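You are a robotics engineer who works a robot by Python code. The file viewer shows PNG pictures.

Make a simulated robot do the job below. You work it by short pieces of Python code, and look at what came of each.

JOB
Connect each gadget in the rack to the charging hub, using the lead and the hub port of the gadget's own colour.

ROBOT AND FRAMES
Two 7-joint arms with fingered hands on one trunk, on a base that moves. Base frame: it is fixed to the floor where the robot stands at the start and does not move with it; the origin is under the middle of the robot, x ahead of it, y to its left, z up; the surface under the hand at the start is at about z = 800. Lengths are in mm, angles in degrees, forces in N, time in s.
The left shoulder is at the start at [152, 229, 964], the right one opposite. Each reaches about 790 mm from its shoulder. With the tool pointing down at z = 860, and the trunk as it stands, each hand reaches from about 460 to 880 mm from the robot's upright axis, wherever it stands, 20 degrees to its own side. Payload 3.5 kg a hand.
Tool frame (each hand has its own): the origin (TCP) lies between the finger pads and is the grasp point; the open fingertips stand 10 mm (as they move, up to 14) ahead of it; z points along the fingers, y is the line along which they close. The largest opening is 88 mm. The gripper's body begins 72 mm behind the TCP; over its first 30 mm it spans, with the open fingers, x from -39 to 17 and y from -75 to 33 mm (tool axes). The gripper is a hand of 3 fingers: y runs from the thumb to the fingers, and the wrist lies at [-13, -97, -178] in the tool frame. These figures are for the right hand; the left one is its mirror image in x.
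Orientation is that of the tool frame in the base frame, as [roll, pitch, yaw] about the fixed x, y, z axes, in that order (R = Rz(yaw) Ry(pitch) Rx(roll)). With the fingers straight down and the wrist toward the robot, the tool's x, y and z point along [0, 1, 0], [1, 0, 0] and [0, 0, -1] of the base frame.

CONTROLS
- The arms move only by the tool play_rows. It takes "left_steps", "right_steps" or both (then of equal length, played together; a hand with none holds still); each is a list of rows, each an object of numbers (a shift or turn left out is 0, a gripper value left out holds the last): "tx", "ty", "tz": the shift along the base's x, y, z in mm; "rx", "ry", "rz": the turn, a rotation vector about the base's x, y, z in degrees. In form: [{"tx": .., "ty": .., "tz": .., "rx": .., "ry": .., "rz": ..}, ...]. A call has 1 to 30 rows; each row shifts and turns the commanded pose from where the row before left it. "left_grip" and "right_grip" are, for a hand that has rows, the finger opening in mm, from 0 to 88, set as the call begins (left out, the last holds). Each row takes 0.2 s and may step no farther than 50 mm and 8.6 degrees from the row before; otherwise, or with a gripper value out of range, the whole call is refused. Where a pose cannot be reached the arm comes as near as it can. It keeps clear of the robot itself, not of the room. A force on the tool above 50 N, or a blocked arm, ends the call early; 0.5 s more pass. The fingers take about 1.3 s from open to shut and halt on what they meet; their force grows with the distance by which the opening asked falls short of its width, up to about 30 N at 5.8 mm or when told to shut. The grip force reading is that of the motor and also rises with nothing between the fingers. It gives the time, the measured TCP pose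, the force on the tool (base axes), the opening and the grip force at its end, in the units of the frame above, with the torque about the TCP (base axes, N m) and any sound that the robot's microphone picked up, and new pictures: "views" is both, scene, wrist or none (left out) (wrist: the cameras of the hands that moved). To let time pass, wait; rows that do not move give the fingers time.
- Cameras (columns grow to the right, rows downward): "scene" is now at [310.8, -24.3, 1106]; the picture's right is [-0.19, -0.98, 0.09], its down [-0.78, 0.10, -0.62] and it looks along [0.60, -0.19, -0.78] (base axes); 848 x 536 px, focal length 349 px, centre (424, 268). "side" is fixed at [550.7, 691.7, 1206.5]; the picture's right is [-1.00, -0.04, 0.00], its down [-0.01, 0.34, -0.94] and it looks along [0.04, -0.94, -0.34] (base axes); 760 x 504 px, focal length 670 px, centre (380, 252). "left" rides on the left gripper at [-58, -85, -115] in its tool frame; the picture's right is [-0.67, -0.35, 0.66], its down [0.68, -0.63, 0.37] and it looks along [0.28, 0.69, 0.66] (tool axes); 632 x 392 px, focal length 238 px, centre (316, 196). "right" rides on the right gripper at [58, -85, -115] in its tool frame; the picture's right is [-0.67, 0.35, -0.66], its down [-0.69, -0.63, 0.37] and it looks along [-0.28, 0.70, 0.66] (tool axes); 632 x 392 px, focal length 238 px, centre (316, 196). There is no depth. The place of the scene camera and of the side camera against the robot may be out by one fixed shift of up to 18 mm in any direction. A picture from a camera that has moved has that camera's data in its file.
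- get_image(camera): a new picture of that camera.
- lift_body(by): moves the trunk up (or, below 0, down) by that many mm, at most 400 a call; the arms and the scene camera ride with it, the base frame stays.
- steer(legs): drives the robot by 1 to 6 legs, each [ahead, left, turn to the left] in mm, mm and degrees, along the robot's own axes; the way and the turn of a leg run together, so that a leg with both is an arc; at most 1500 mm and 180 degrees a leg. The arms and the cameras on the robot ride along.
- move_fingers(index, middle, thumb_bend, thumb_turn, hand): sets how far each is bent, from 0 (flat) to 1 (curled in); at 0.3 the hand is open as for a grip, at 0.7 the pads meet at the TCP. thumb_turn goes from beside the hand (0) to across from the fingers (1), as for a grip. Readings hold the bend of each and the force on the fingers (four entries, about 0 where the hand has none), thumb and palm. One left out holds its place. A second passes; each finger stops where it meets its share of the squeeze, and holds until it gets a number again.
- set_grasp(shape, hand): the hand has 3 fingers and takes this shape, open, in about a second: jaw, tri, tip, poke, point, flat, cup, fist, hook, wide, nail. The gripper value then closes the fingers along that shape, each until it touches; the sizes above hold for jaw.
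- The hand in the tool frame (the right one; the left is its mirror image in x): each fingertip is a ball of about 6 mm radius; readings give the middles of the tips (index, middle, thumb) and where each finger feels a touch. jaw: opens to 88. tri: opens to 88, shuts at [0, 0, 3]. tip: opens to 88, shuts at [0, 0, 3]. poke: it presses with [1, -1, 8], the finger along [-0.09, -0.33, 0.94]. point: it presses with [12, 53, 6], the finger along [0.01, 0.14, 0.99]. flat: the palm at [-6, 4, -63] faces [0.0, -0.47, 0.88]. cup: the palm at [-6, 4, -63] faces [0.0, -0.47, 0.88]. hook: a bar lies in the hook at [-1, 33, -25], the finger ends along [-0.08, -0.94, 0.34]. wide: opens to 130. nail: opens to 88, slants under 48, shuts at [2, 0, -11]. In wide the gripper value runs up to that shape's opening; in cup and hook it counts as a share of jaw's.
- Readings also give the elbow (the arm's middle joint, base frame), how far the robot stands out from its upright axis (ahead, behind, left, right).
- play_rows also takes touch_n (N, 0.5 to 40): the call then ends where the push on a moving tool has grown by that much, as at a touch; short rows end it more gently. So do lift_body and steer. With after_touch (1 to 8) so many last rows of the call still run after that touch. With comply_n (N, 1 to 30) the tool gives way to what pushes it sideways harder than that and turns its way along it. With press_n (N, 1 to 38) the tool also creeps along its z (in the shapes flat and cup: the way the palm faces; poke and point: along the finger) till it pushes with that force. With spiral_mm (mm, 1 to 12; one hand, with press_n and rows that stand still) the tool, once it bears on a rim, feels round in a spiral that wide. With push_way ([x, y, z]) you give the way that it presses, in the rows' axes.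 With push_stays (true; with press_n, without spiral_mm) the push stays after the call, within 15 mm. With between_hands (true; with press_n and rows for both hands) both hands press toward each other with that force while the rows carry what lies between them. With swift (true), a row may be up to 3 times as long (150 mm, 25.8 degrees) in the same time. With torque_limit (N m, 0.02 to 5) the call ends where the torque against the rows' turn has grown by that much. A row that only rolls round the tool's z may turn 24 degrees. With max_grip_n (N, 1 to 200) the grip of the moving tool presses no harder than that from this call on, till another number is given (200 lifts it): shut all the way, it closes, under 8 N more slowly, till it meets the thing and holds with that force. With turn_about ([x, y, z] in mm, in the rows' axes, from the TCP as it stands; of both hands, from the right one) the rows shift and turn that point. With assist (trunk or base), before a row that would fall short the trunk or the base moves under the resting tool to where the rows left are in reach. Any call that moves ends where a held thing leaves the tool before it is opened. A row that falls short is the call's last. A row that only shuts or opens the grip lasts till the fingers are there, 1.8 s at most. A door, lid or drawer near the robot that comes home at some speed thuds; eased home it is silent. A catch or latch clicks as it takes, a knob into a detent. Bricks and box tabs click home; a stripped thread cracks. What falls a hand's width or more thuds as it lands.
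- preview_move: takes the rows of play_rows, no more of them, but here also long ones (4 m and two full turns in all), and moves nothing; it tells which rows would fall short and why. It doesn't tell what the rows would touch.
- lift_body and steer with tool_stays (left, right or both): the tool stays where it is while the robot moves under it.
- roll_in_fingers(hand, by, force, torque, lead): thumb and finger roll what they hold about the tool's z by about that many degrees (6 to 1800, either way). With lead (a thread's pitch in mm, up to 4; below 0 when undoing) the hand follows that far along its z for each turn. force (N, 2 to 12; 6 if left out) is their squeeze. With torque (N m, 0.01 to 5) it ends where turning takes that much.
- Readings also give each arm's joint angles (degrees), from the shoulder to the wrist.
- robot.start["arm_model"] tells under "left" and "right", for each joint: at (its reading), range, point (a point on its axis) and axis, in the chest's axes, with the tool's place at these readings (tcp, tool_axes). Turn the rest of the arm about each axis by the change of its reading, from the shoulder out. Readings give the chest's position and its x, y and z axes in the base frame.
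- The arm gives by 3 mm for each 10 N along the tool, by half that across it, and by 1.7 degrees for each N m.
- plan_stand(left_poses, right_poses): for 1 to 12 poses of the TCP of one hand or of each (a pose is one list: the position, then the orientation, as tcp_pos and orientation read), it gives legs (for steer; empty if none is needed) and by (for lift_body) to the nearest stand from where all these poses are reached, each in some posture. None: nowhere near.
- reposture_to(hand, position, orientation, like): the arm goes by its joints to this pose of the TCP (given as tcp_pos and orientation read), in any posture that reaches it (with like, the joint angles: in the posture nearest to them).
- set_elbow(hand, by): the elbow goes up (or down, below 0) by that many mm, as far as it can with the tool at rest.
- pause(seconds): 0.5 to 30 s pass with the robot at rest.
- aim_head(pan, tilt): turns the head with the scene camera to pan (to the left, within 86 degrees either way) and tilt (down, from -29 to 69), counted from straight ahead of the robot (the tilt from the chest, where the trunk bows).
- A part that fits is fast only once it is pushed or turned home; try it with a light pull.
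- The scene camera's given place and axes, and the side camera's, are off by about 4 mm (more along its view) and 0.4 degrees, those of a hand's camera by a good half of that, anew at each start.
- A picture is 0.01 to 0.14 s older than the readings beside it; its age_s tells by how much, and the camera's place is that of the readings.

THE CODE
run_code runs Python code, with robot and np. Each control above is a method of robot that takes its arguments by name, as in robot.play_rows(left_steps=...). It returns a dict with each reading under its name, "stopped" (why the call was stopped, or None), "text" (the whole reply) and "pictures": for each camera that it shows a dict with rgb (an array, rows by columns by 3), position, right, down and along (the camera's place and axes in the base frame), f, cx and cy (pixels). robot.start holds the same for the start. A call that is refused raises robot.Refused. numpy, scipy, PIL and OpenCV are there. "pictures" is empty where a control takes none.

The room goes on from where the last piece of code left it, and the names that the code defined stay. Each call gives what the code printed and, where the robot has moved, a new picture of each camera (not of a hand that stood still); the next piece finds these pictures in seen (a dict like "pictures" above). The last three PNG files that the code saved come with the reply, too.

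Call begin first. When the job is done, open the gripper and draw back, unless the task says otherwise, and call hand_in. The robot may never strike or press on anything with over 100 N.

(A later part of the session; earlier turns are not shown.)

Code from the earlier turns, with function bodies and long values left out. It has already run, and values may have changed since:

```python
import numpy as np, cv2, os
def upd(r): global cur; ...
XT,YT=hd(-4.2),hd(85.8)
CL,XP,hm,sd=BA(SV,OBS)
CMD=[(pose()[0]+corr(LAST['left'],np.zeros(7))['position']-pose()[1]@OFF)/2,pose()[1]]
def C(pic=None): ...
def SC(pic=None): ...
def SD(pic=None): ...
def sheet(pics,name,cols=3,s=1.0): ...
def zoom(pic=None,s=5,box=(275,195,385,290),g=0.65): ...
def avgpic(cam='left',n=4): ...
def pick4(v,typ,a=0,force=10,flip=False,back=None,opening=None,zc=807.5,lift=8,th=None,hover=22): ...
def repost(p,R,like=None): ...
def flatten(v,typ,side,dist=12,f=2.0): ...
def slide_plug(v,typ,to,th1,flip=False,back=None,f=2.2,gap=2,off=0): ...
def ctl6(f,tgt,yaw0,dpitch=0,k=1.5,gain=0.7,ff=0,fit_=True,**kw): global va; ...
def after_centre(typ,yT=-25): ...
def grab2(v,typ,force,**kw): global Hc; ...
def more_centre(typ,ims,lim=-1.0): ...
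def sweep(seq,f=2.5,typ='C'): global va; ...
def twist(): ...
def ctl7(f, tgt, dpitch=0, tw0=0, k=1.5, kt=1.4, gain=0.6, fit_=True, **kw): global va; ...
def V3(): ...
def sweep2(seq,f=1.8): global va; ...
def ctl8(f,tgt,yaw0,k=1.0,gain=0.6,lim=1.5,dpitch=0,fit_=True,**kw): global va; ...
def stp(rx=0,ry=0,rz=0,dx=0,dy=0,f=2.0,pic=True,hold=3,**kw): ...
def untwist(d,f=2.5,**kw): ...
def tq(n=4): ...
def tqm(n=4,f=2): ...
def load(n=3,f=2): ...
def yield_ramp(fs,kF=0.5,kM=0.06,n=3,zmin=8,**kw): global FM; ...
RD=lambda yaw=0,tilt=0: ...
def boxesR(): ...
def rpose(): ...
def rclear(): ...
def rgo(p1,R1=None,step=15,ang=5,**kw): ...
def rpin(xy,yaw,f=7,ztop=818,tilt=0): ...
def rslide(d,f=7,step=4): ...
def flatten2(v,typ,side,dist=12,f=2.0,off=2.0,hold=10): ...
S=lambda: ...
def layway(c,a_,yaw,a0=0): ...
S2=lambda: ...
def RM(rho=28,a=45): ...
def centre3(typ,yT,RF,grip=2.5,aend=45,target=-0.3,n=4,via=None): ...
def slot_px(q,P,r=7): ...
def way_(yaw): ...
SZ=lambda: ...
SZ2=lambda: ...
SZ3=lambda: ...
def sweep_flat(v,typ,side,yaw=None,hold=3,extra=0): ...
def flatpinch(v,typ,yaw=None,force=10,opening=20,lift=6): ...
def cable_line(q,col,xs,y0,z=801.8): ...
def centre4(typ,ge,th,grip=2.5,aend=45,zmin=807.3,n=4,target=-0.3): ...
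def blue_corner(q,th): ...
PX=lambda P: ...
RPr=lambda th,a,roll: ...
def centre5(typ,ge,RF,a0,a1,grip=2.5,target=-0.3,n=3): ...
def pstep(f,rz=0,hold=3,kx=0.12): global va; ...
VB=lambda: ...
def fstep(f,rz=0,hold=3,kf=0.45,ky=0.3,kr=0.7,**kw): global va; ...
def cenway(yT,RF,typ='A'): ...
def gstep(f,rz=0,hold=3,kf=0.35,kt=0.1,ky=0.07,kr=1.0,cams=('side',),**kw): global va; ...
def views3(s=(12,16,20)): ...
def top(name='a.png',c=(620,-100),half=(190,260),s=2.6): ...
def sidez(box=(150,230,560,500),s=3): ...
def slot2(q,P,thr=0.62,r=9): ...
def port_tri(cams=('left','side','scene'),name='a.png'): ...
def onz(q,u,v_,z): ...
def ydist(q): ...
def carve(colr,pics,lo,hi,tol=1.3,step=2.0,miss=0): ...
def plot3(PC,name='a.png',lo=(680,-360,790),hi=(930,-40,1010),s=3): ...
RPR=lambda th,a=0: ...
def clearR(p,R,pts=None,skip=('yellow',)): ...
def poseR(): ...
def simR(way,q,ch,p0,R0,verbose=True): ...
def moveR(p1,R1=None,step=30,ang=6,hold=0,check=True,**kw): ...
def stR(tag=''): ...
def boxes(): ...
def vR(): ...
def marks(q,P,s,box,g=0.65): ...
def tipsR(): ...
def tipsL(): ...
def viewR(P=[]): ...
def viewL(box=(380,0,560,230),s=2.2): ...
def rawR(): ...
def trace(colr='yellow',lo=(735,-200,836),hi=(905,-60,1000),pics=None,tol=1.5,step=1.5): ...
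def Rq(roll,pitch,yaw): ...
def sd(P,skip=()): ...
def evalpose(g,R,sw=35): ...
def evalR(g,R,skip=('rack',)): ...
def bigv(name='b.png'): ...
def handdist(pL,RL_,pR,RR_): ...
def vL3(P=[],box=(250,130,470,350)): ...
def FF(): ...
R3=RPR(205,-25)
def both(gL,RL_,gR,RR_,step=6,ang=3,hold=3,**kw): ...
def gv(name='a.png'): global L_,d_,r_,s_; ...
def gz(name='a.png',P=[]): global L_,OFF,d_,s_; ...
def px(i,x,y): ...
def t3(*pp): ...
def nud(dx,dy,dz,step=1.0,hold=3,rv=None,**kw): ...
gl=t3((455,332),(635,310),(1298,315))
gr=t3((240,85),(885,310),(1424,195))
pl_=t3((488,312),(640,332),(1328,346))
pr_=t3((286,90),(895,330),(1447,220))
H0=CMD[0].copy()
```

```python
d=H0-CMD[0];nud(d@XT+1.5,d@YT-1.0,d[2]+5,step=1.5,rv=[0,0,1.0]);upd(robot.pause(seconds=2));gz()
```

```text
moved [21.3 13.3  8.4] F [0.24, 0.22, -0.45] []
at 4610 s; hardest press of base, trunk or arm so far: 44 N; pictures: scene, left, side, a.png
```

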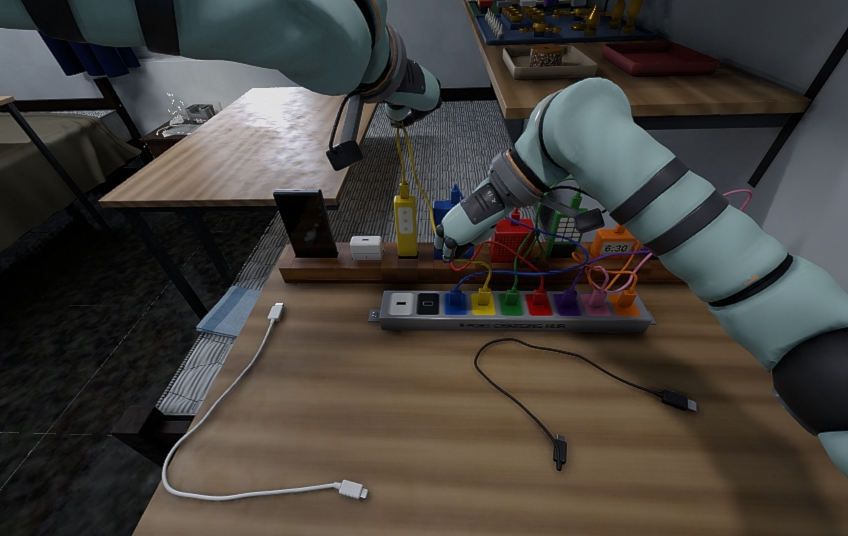

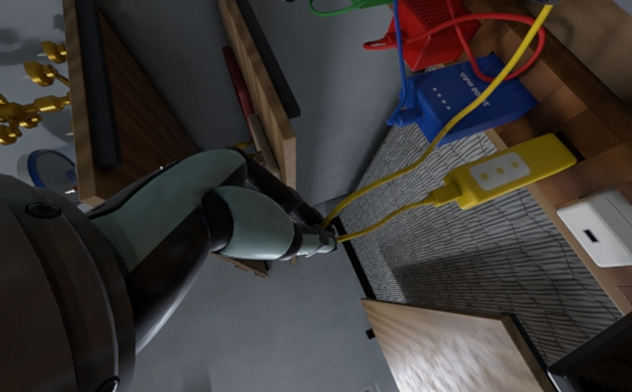

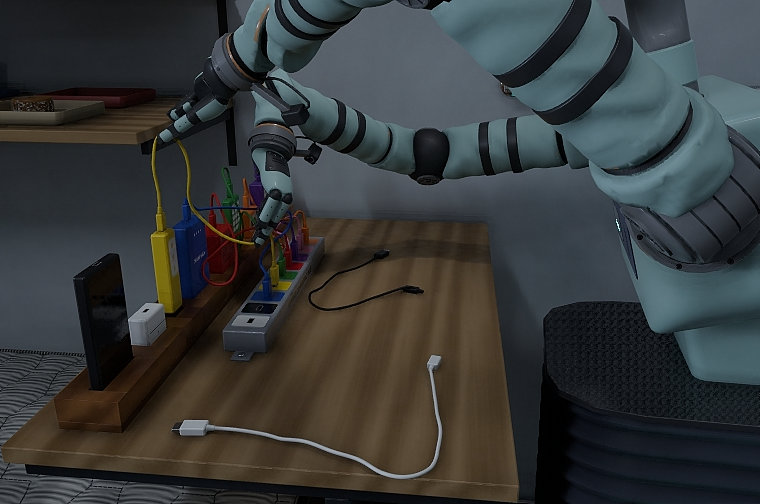

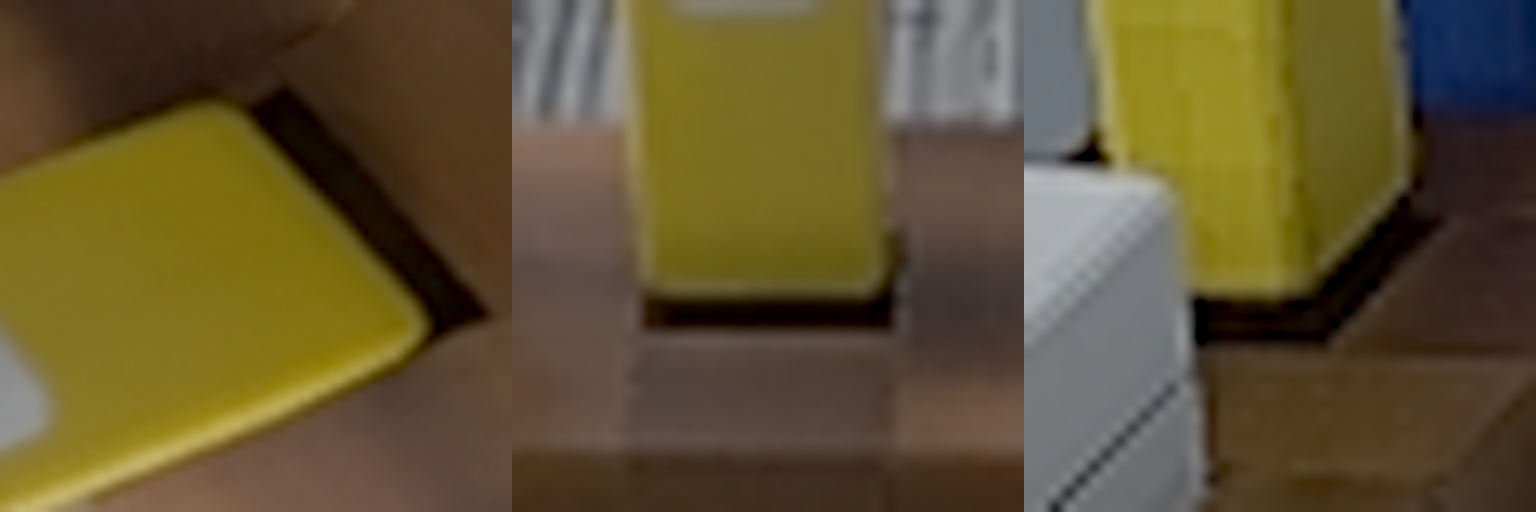

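```python
nud(0,0,-7.5,step=0.5);gz();gv('b.png')
```

```text
moved [-0.8  0.1 -7.8] F [-0.03, 0.18, 0.09] []
at 4615 s; hardest press of base, trunk or arm so far: 44 N; pictures: scene, left, side, a.png, b.png
```

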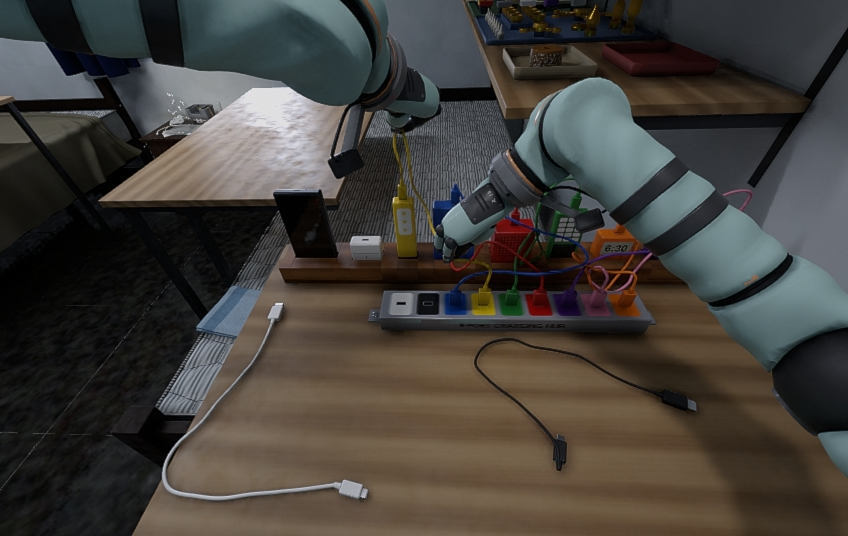

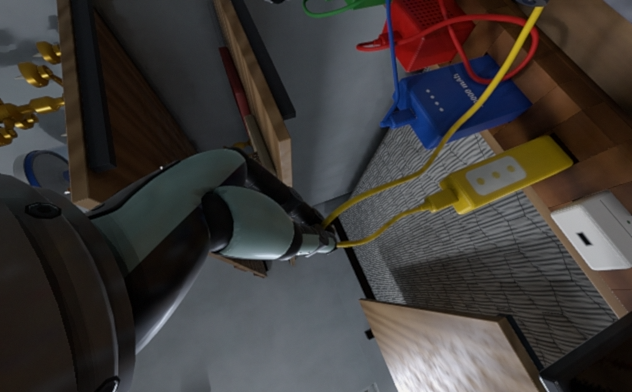

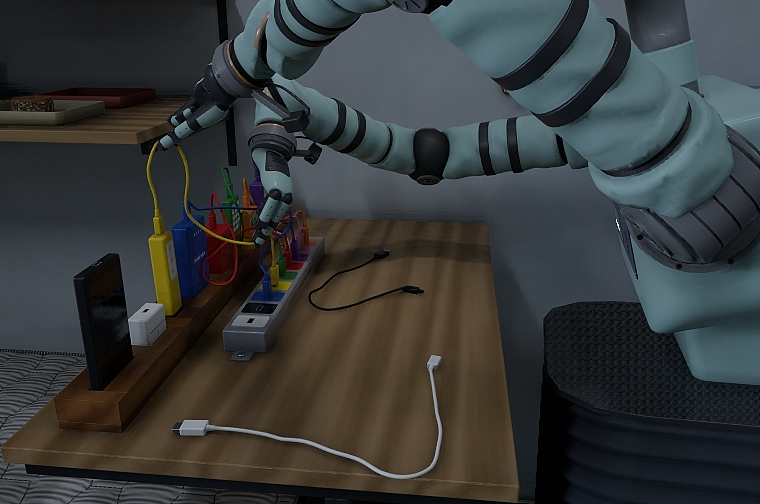

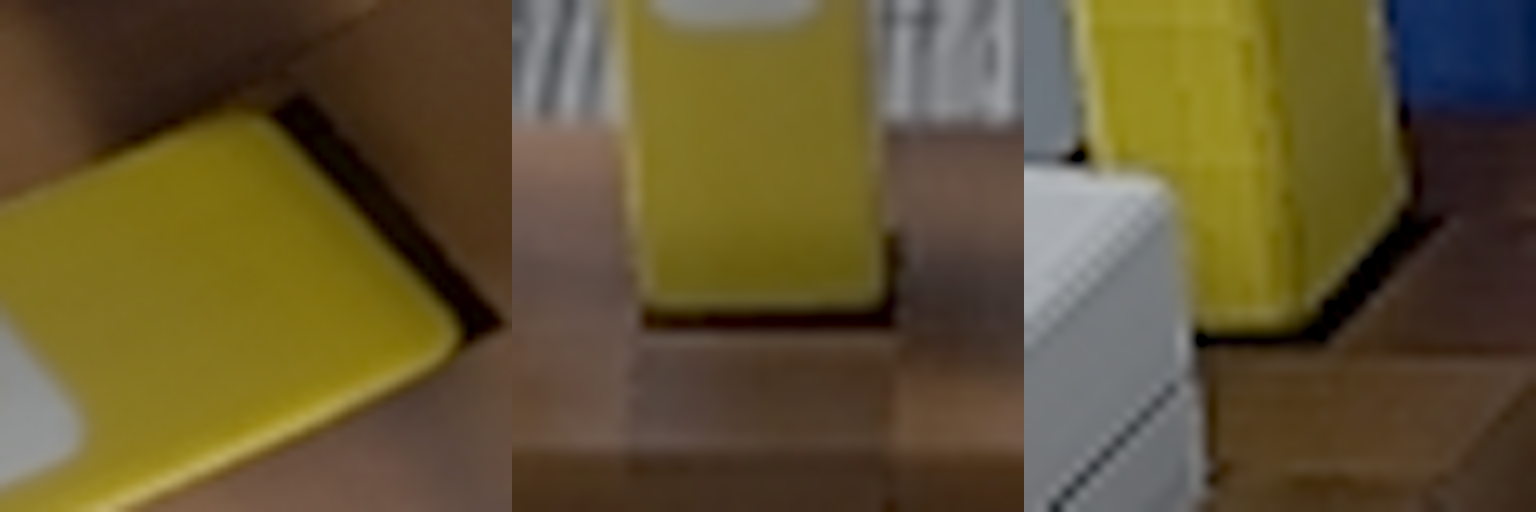

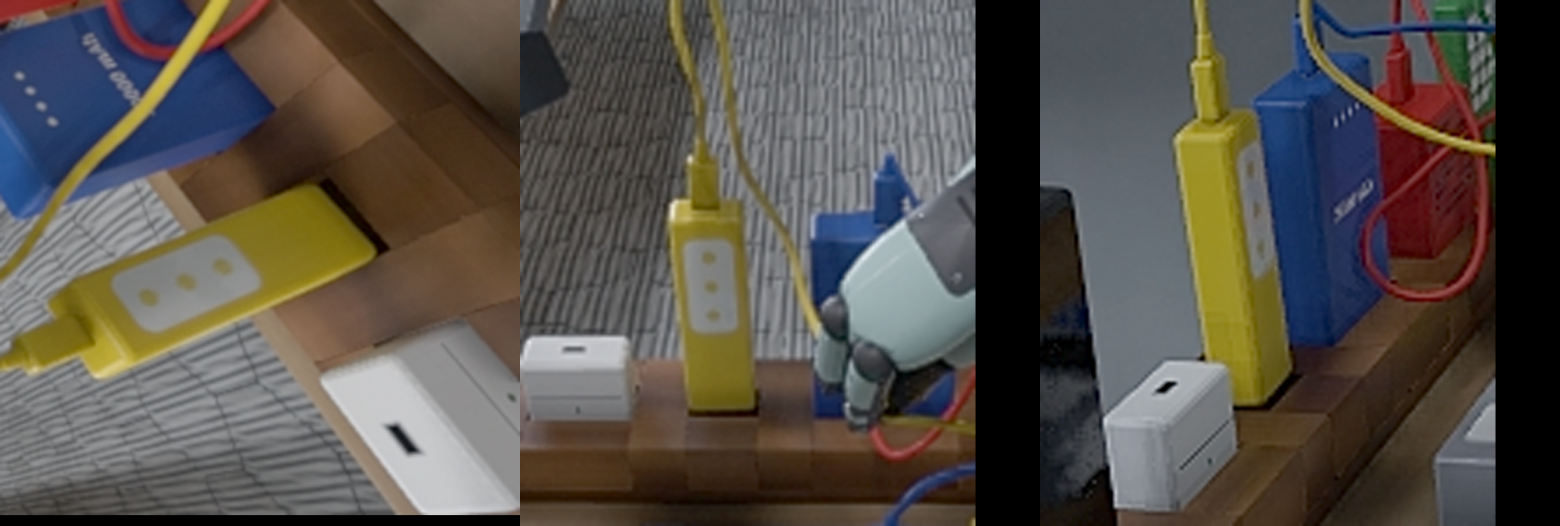

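```python
H0=CMD[0].copy()
nud(-36,-4,1.0,step=1.5);gz();gv('b.png')
```

```text
moved [-35.1  -7.3  -1.1] F [-0.07, -0.04, -0.73] []
at 4623 s; hardest press of base, trunk or arm so far: 44 N; pictures: scene, left, side, a.png, b.png
```

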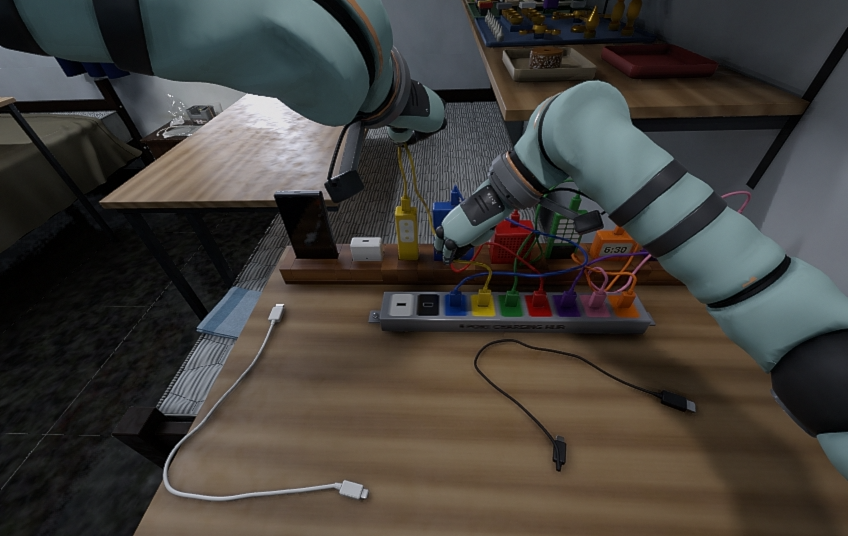

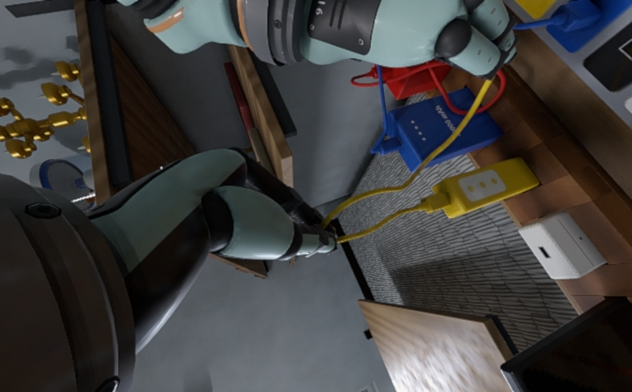

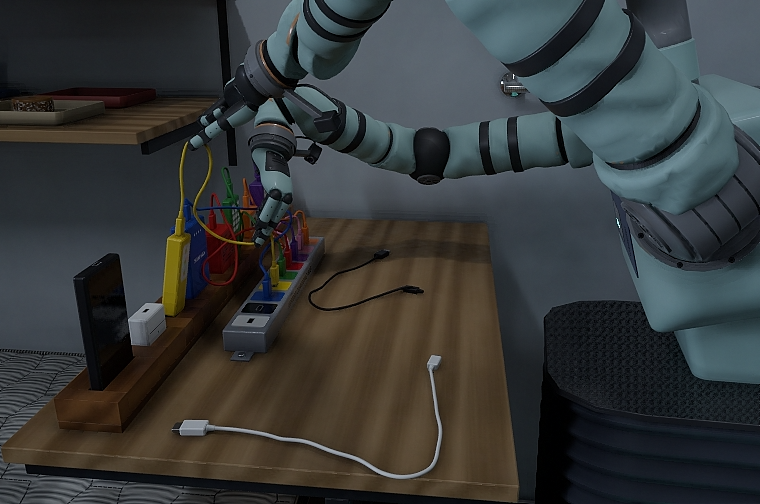

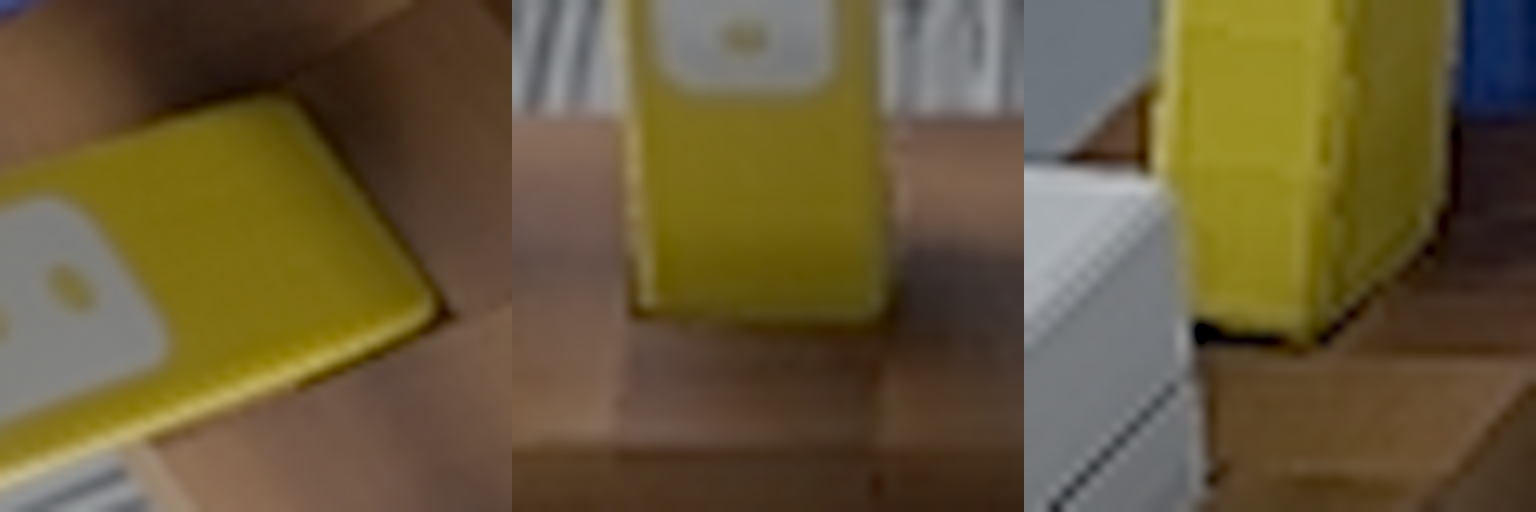

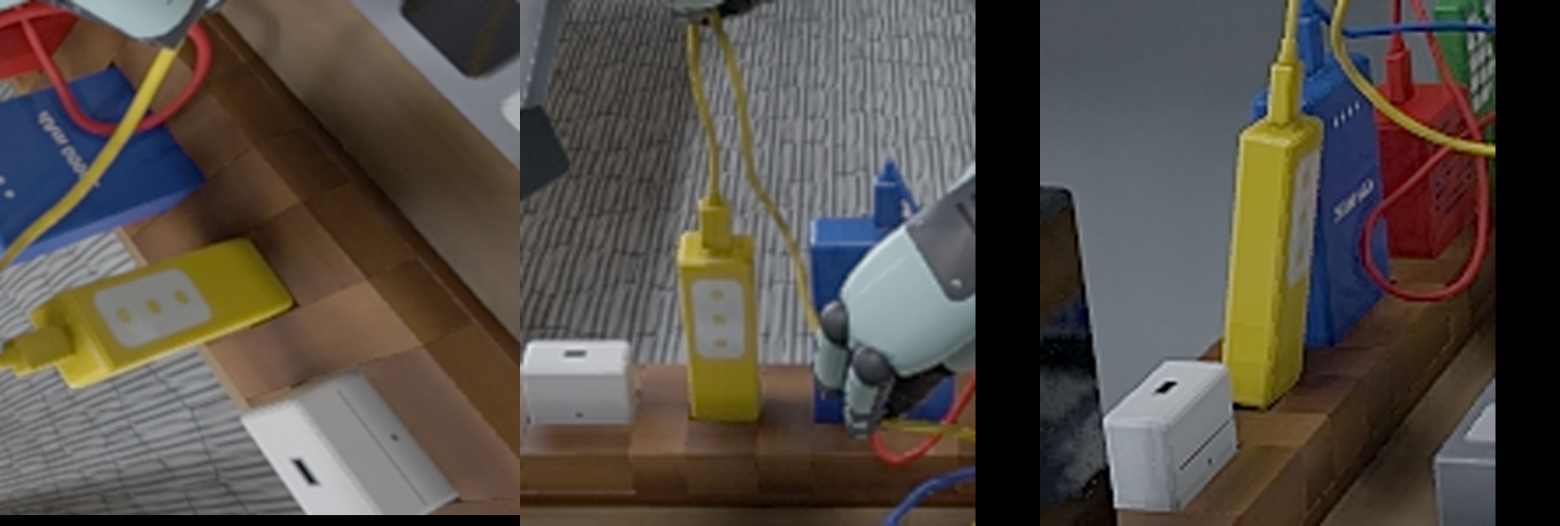

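```python
nud(20,4,-3.0,step=1.0);gz();gv('b.png')
```

```text
moved [22.1  5.6 -2.5] F [-0.17, 0.0, -0.56] []
at 4629 s; hardest press of base, trunk or arm so far: 44 N; pictures: scene, left, side, a.png, b.png
```

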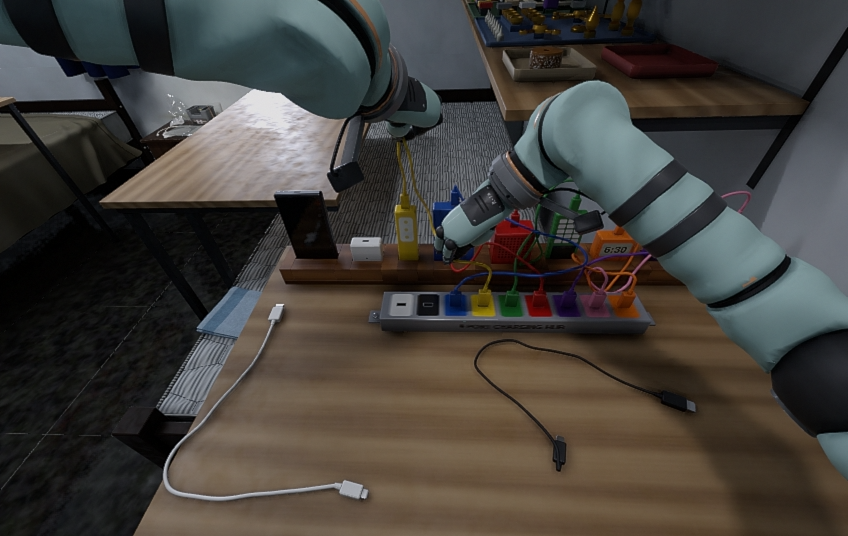

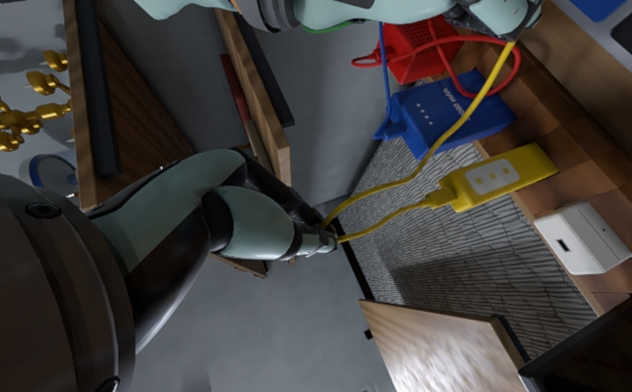

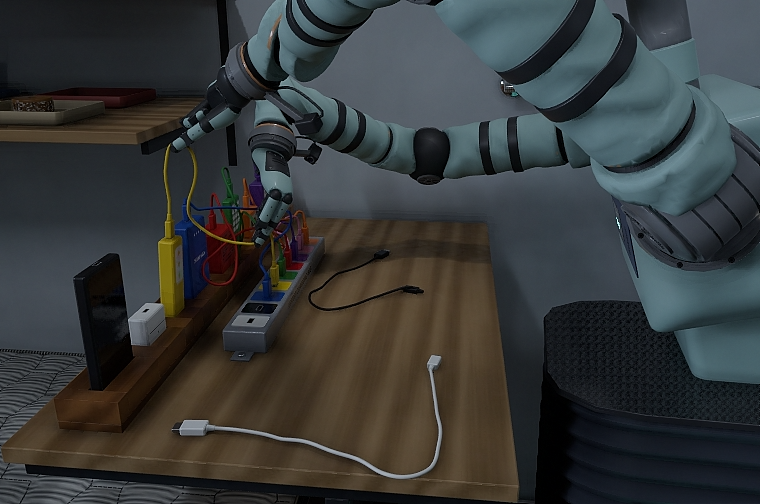

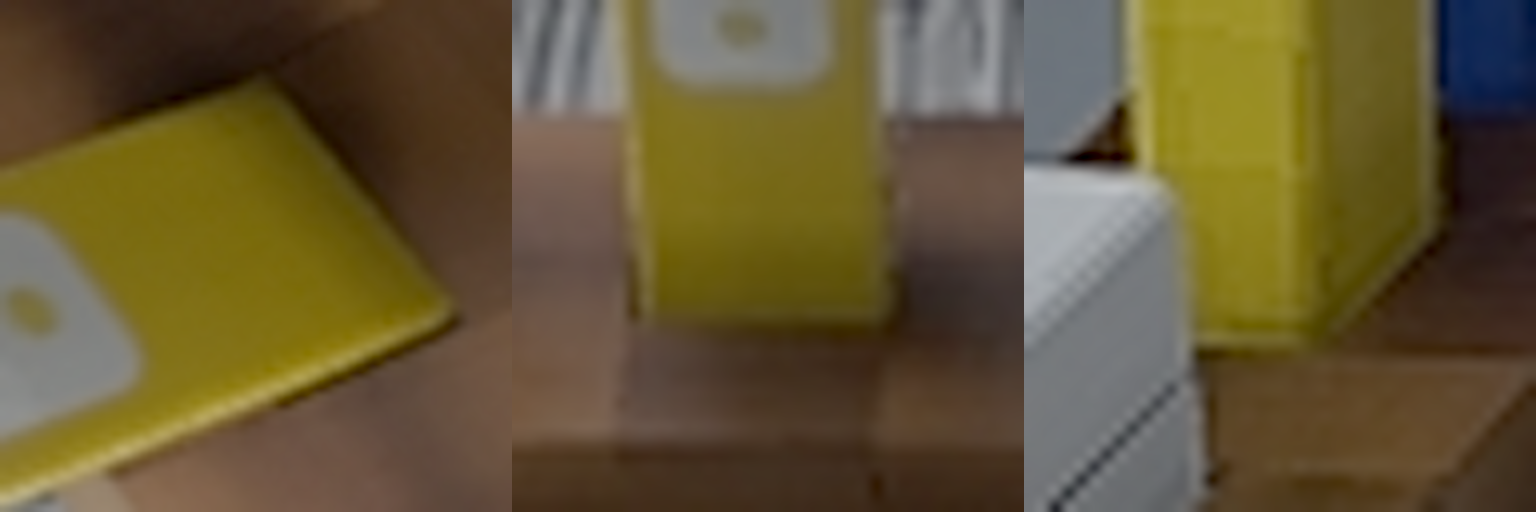

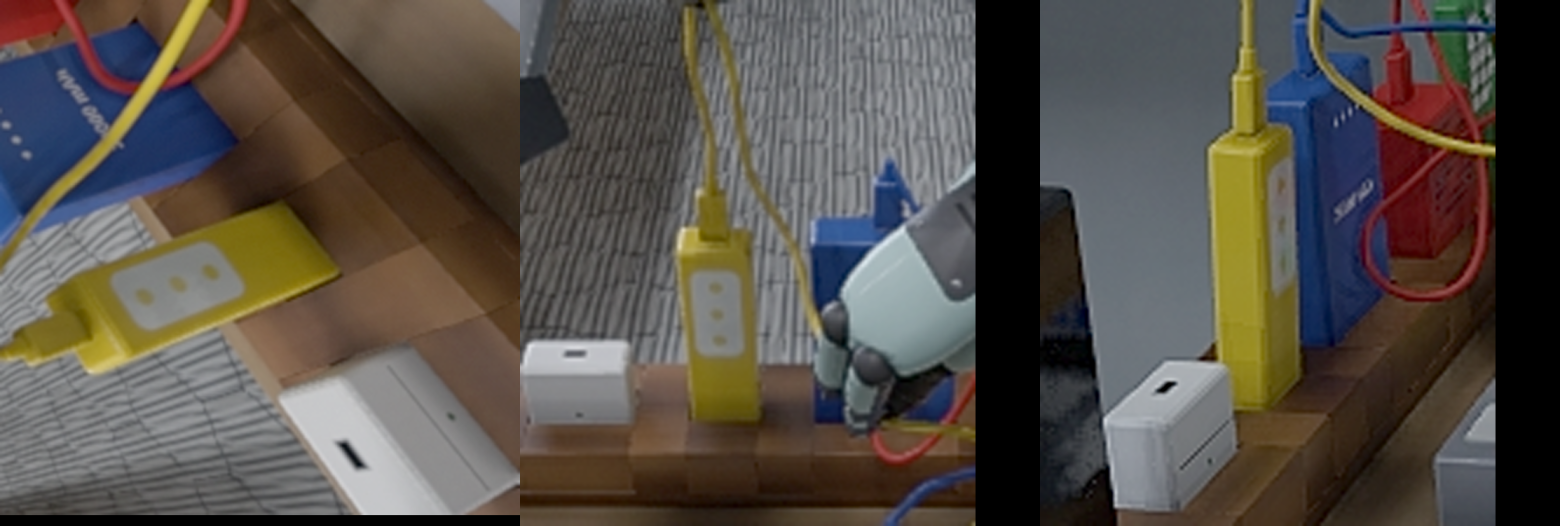

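```python
nud(9,0,-7.0,step=1.0);nud(2,0,-10.0,step=1.0);nud(0,0,-10,step=1.0);FF();gv('b.png')
def ov(P,name='a.png'):
    sheet([marks(C(avgpic('left',2)),P,2.4,(420,60,632,270)),marks(SC(avgpic('scene',2)),P,3.5,(350,150,490,300)),marks(SD(avgpic('side',2)),P,3.5,(120,200,260,350))],name,3,1)
ov([(XP['gyellow'],(255,0,0))]);print(XP['gyellow'])
```

```text
moved [ 7.6 -0.9 -6.7] F [0.1, 0.1, -0.44] []
moved [ 1.4 -0.9 -9.9] F [0.33, 0.01, -0.67] []
moved [ 1.   1.2 -9. ] F [0.05, -0.12, -0.2] []
L [826.5, -95.4, 1025.6] FL [ 0.12  0.22 -0.05] FR [-0.31  0.28  0.14] 0.44 w 0.0 []
[843.02 -93.36 915.7 ]
at 4643 s; hardest press of base, trunk or arm so far: 44 N; pictures: scene, left, side, b.png, a.png
```

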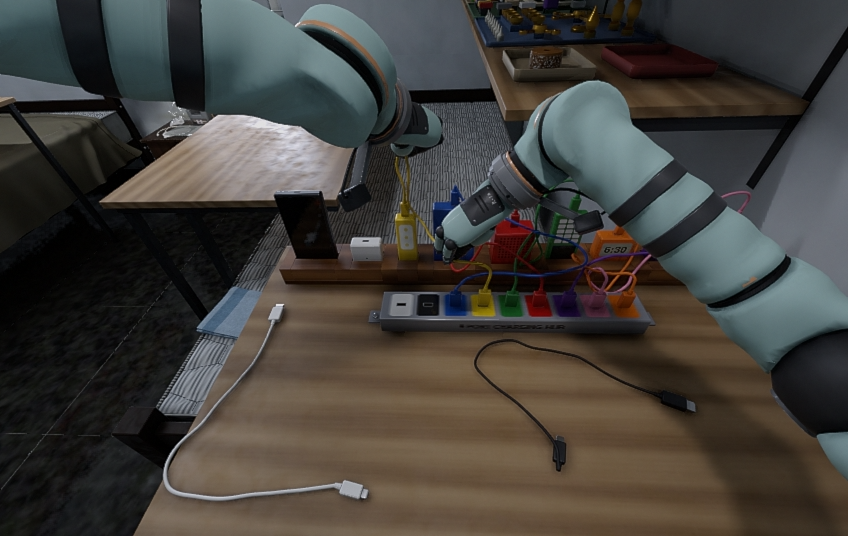

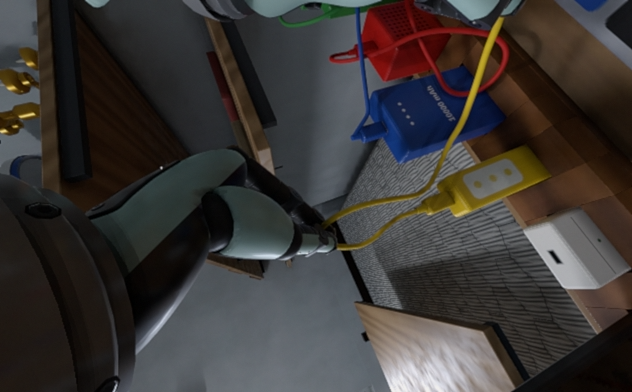

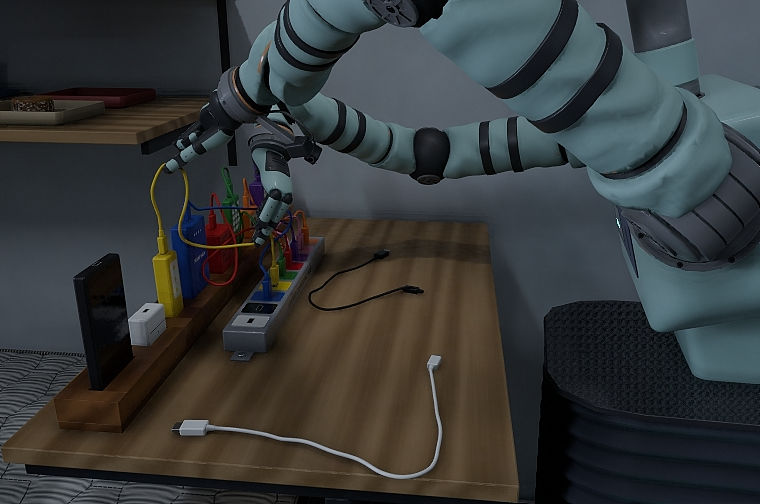

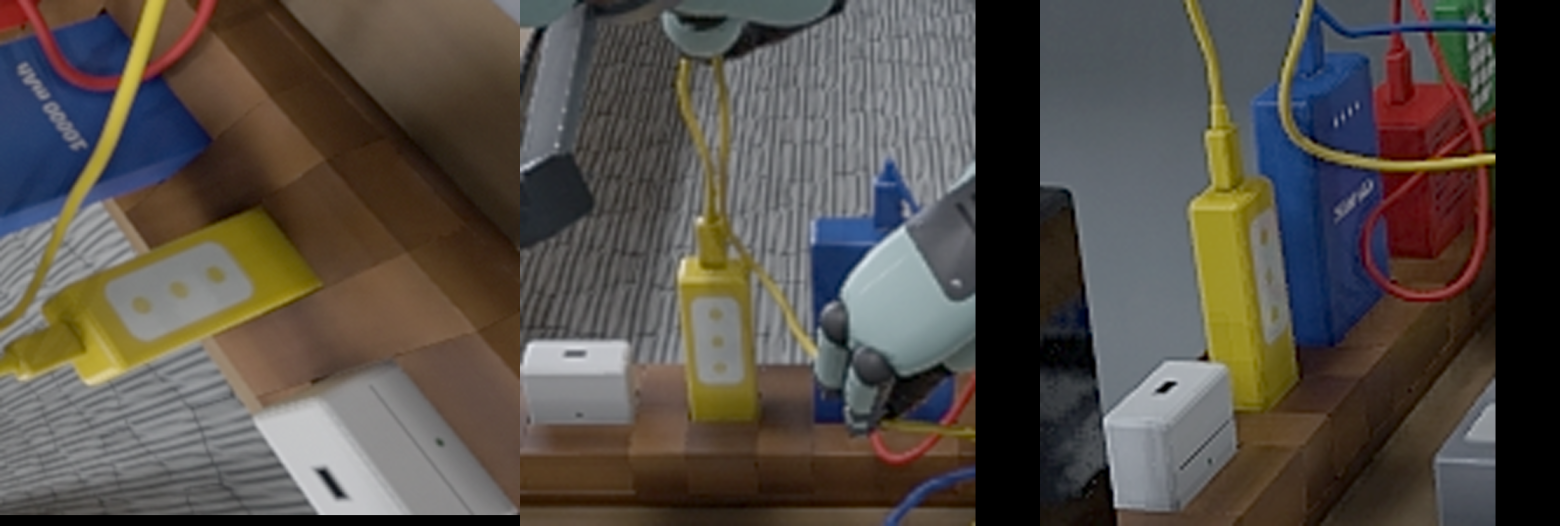

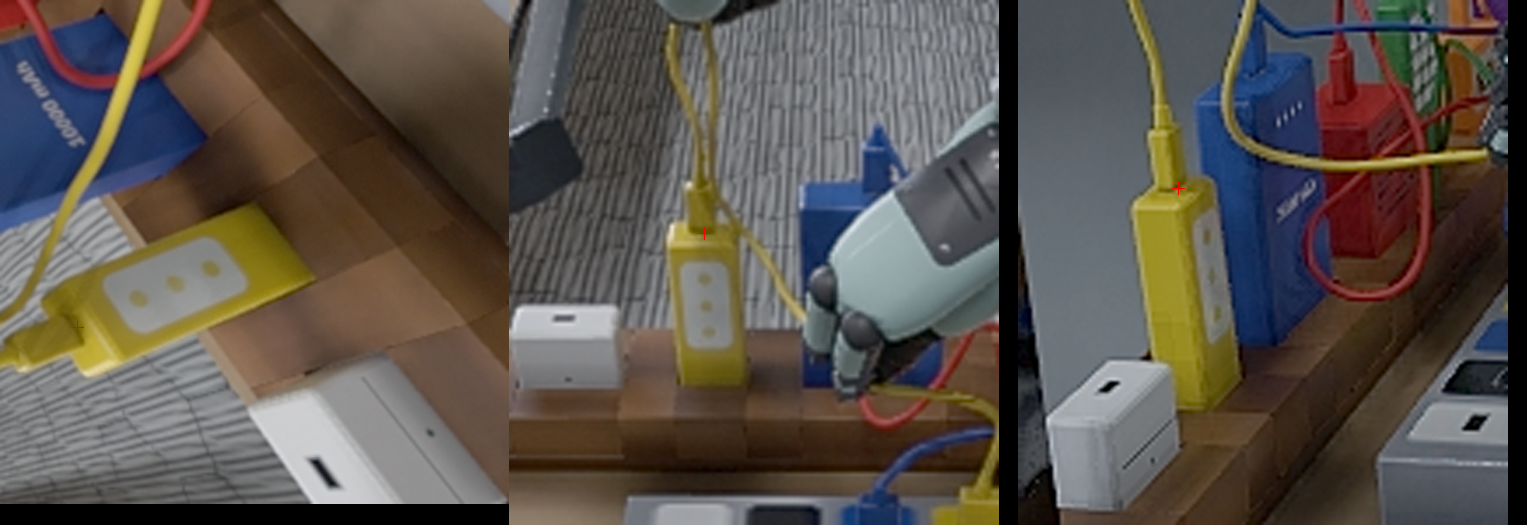

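```python
HIDE=set();BX=boxes()
seq=[((852,-100,1020),Rq(2,-4,20),(742,-148,908)),((875,-108,1005),Rq(2,0,14),(748,-143,903)),((893,-114,982),Rq(2,5,8),(757,-141,897))]
for g,R,_ in seq: print(evalpose(np.array(g,float),R,45))
for gL,RL_,gR in seq:
    r=both(gL,RL_,gR,R3,step=4,ang=2,touch_n=1.5);a,b=FF()
    if r['stopped'] or np.linalg.norm(a)>1.5: break
def gw(name='a.png'):
    L_=C(avgpic('left',2));s_=SC(avgpic('scene',2));d_=SD(avgpic('side',2))
    sheet([zoom(L_,2.2,(280,0,632,300)),zoom(s_,3,(320,100,580,320)),zoom(d_,3,(70,140,330,360))],name,2,1)
gw()
```

```text
(204, 84, 'blue', np.int64(12), 141, array([ 534.,  172., 1231.]))
(176, 72, 'blue', np.int64(12), 110, array([ 548.,  162., 1215.]))
(147, 57, 'blue', np.int64(12), 79, array([ 564.,  149., 1192.]))
span 164 R-boot 71 hands (64, (np.int64(5), np.int64(1))) (87.4, 'blue', 'h12') (72.0, 'blue', 'h11')
L [848.2, -103.0, 1025.4] FL [-0.02 -0.18  0.18] FR [-0.36 -0.04  0.12] 0.38 w 0.0 []
span 168 R-boot 72 hands (70, (np.int64(5), np.int64(1))) (75.2, 'blue', 'h12') (67.3, 'blue', 'h11')
L [871.4, -109.8, 1010.9] FL [0.06 0.02 0.04] FR [ 0.    0.09 -0.24] 0.26 w 0.0 []
span 161 R-boot 75 hands (73, (np.int64(5), np.int64(2))) (57.3, 'blue', 'h12') (56.6, 'blue', 'h11')
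L [889.6, -113.8, 985.7] FL [ 0.13 -0.19  0.2 ] FR [ 0.17 -0.25  0.02] 0.3 w 0.0 []
at 4651 s; hardest press of base, trunk or arm so far: 44 N; pictures: scene, right, left, side, a.png
```

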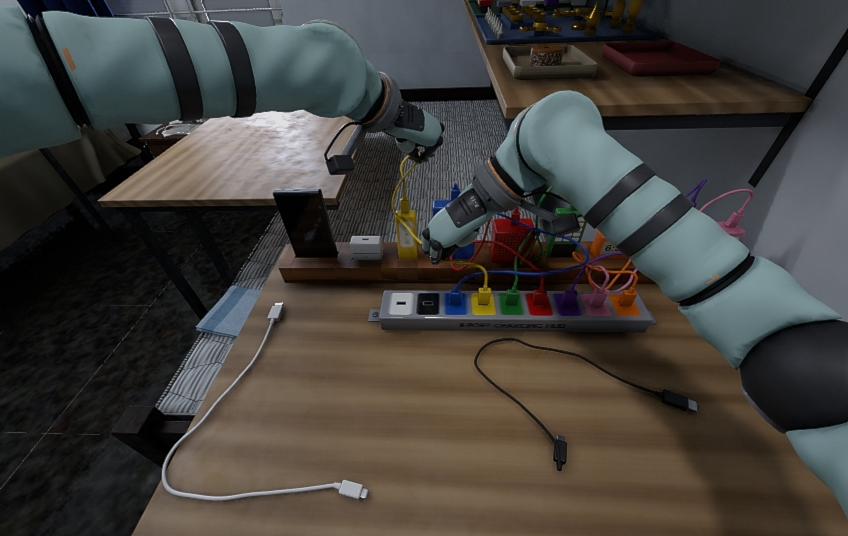

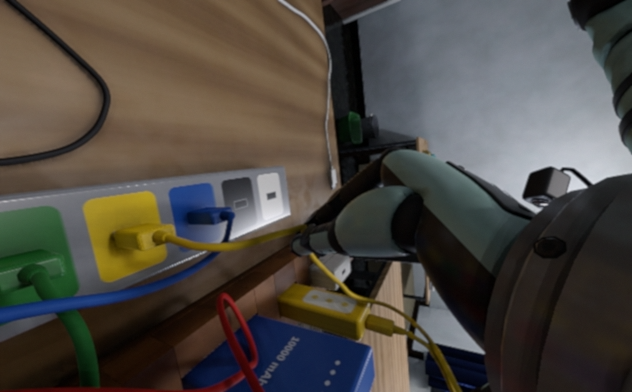

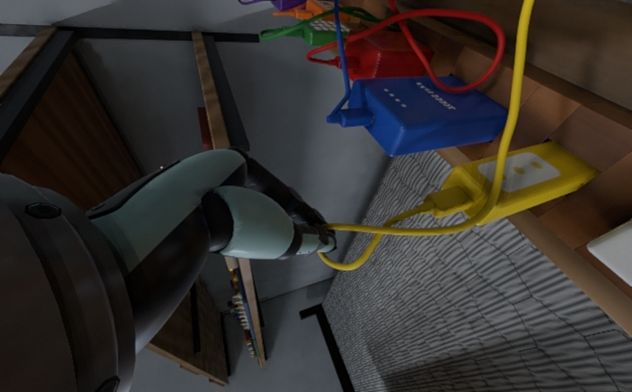

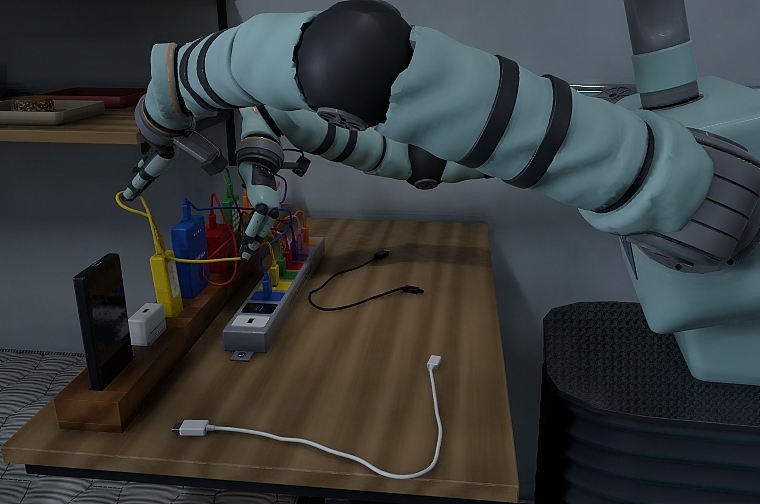

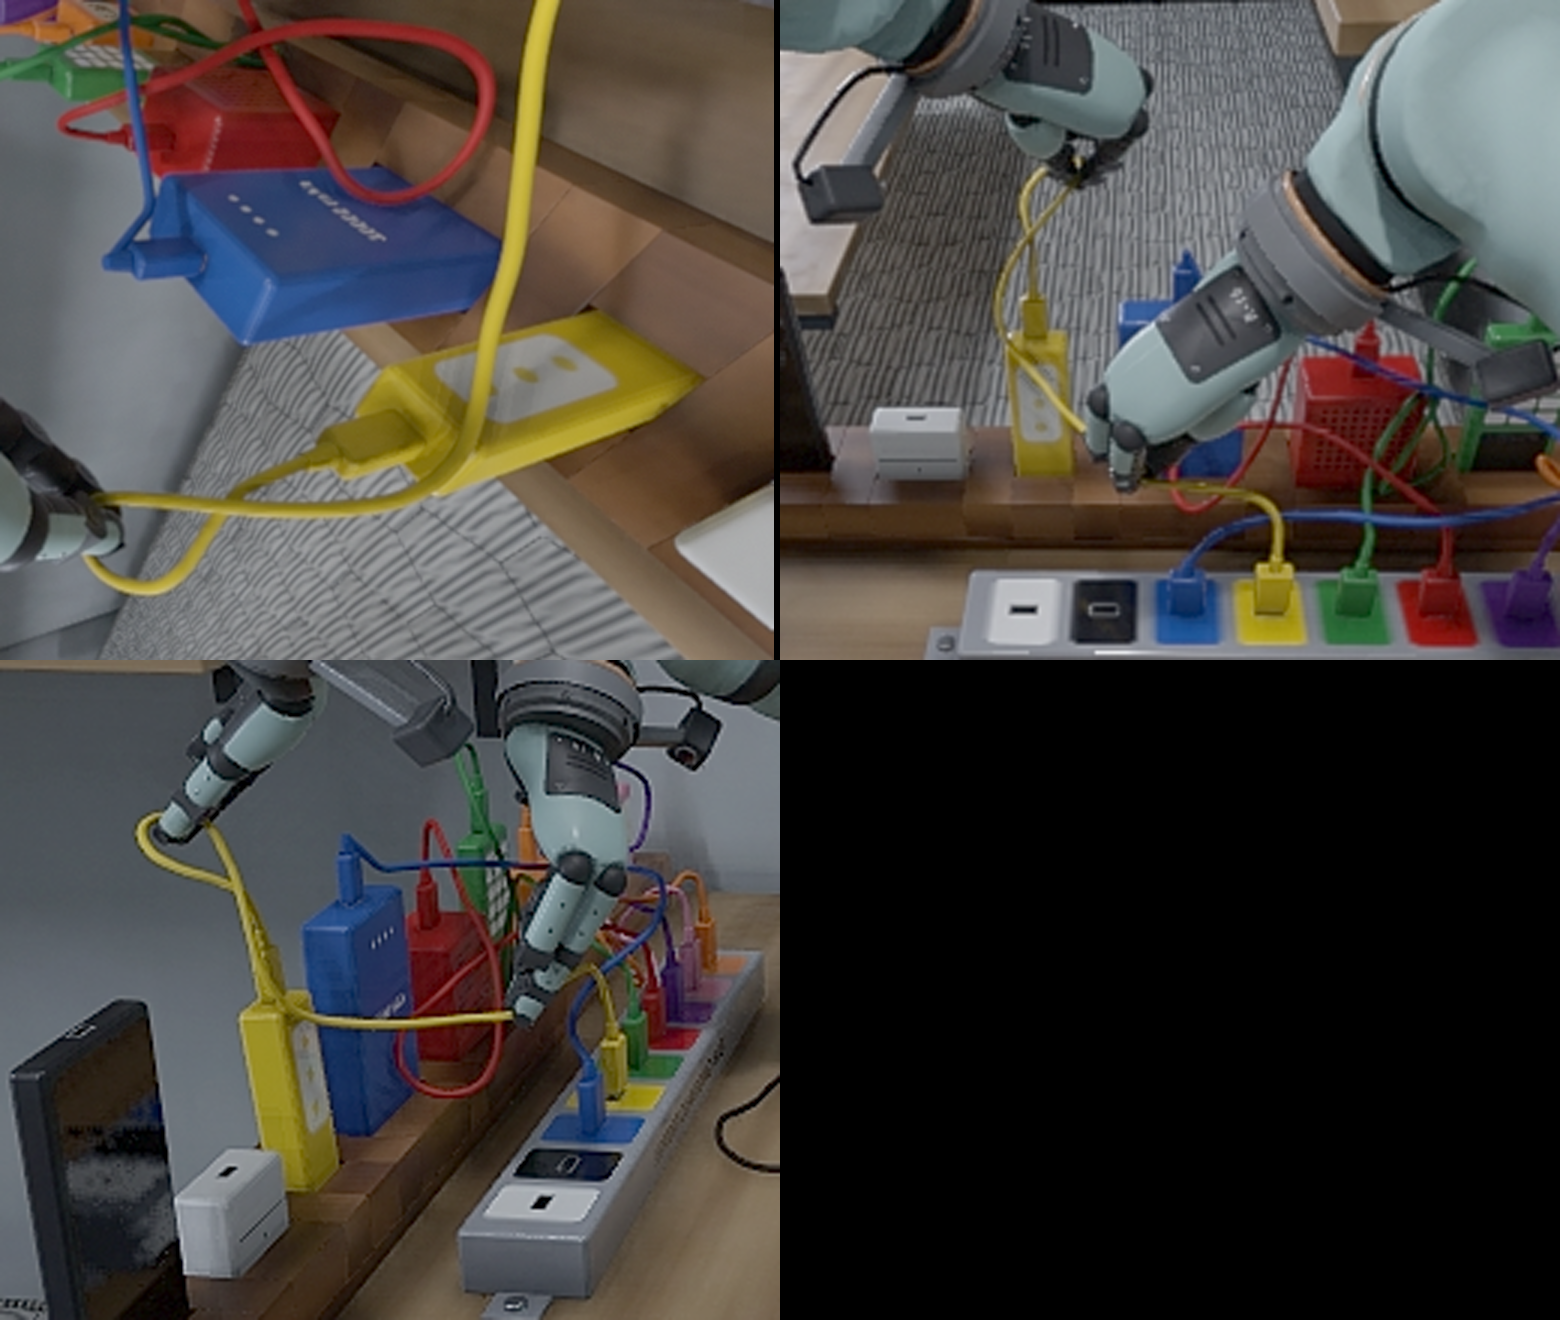

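```python
seq=[((865,-112,1014),Rq(2,0,14),(715,-160,905)),((858,-122,1014),Rq(2,0,14),(686,-168,905)),((878,-126,1000),Rq(2,0,14),(699,-168,905))]
for gL,RL_,gR in seq:
    r=both(gL,RL_,gR,R3,step=4,ang=2,touch_n=1.5);a,b=FF()
    if r['stopped'] or np.linalg.norm(a)>1.5: break
gw()
```

```text
span 195 R-boot 58 hands (95, (np.int64(3), np.int64(5))) (82.4, 'blue', 'h12') (75.1, 'hub', 'h12')
L [864.1, -116.0, 1019.5] FL [ 0.23  0.19 -0.04] FR [-0.22  0.29  0.17] 0.4 w 0.0 []
STOPPED stopped in row 11 (right hand): the force on the tool changed by as much as was asked; the commanded pose now lies on the row's line, as far along as the tool got
span 208 R-boot 67 hands (99, (np.int64(3), np.int64(5))) (80.8, 'blue', 'h12') (82.3, 'hub', 'h11')
L [855.5, -125.0, 1018.3] FL [-0.86 -0.11 -0.63] FR [ 1.19 -0.18  0.47] 1.29 w 0.0 []
at 4659 s; hardest press of base, trunk or arm so far: 44 N; pictures: scene, right, left, side, a.png
```

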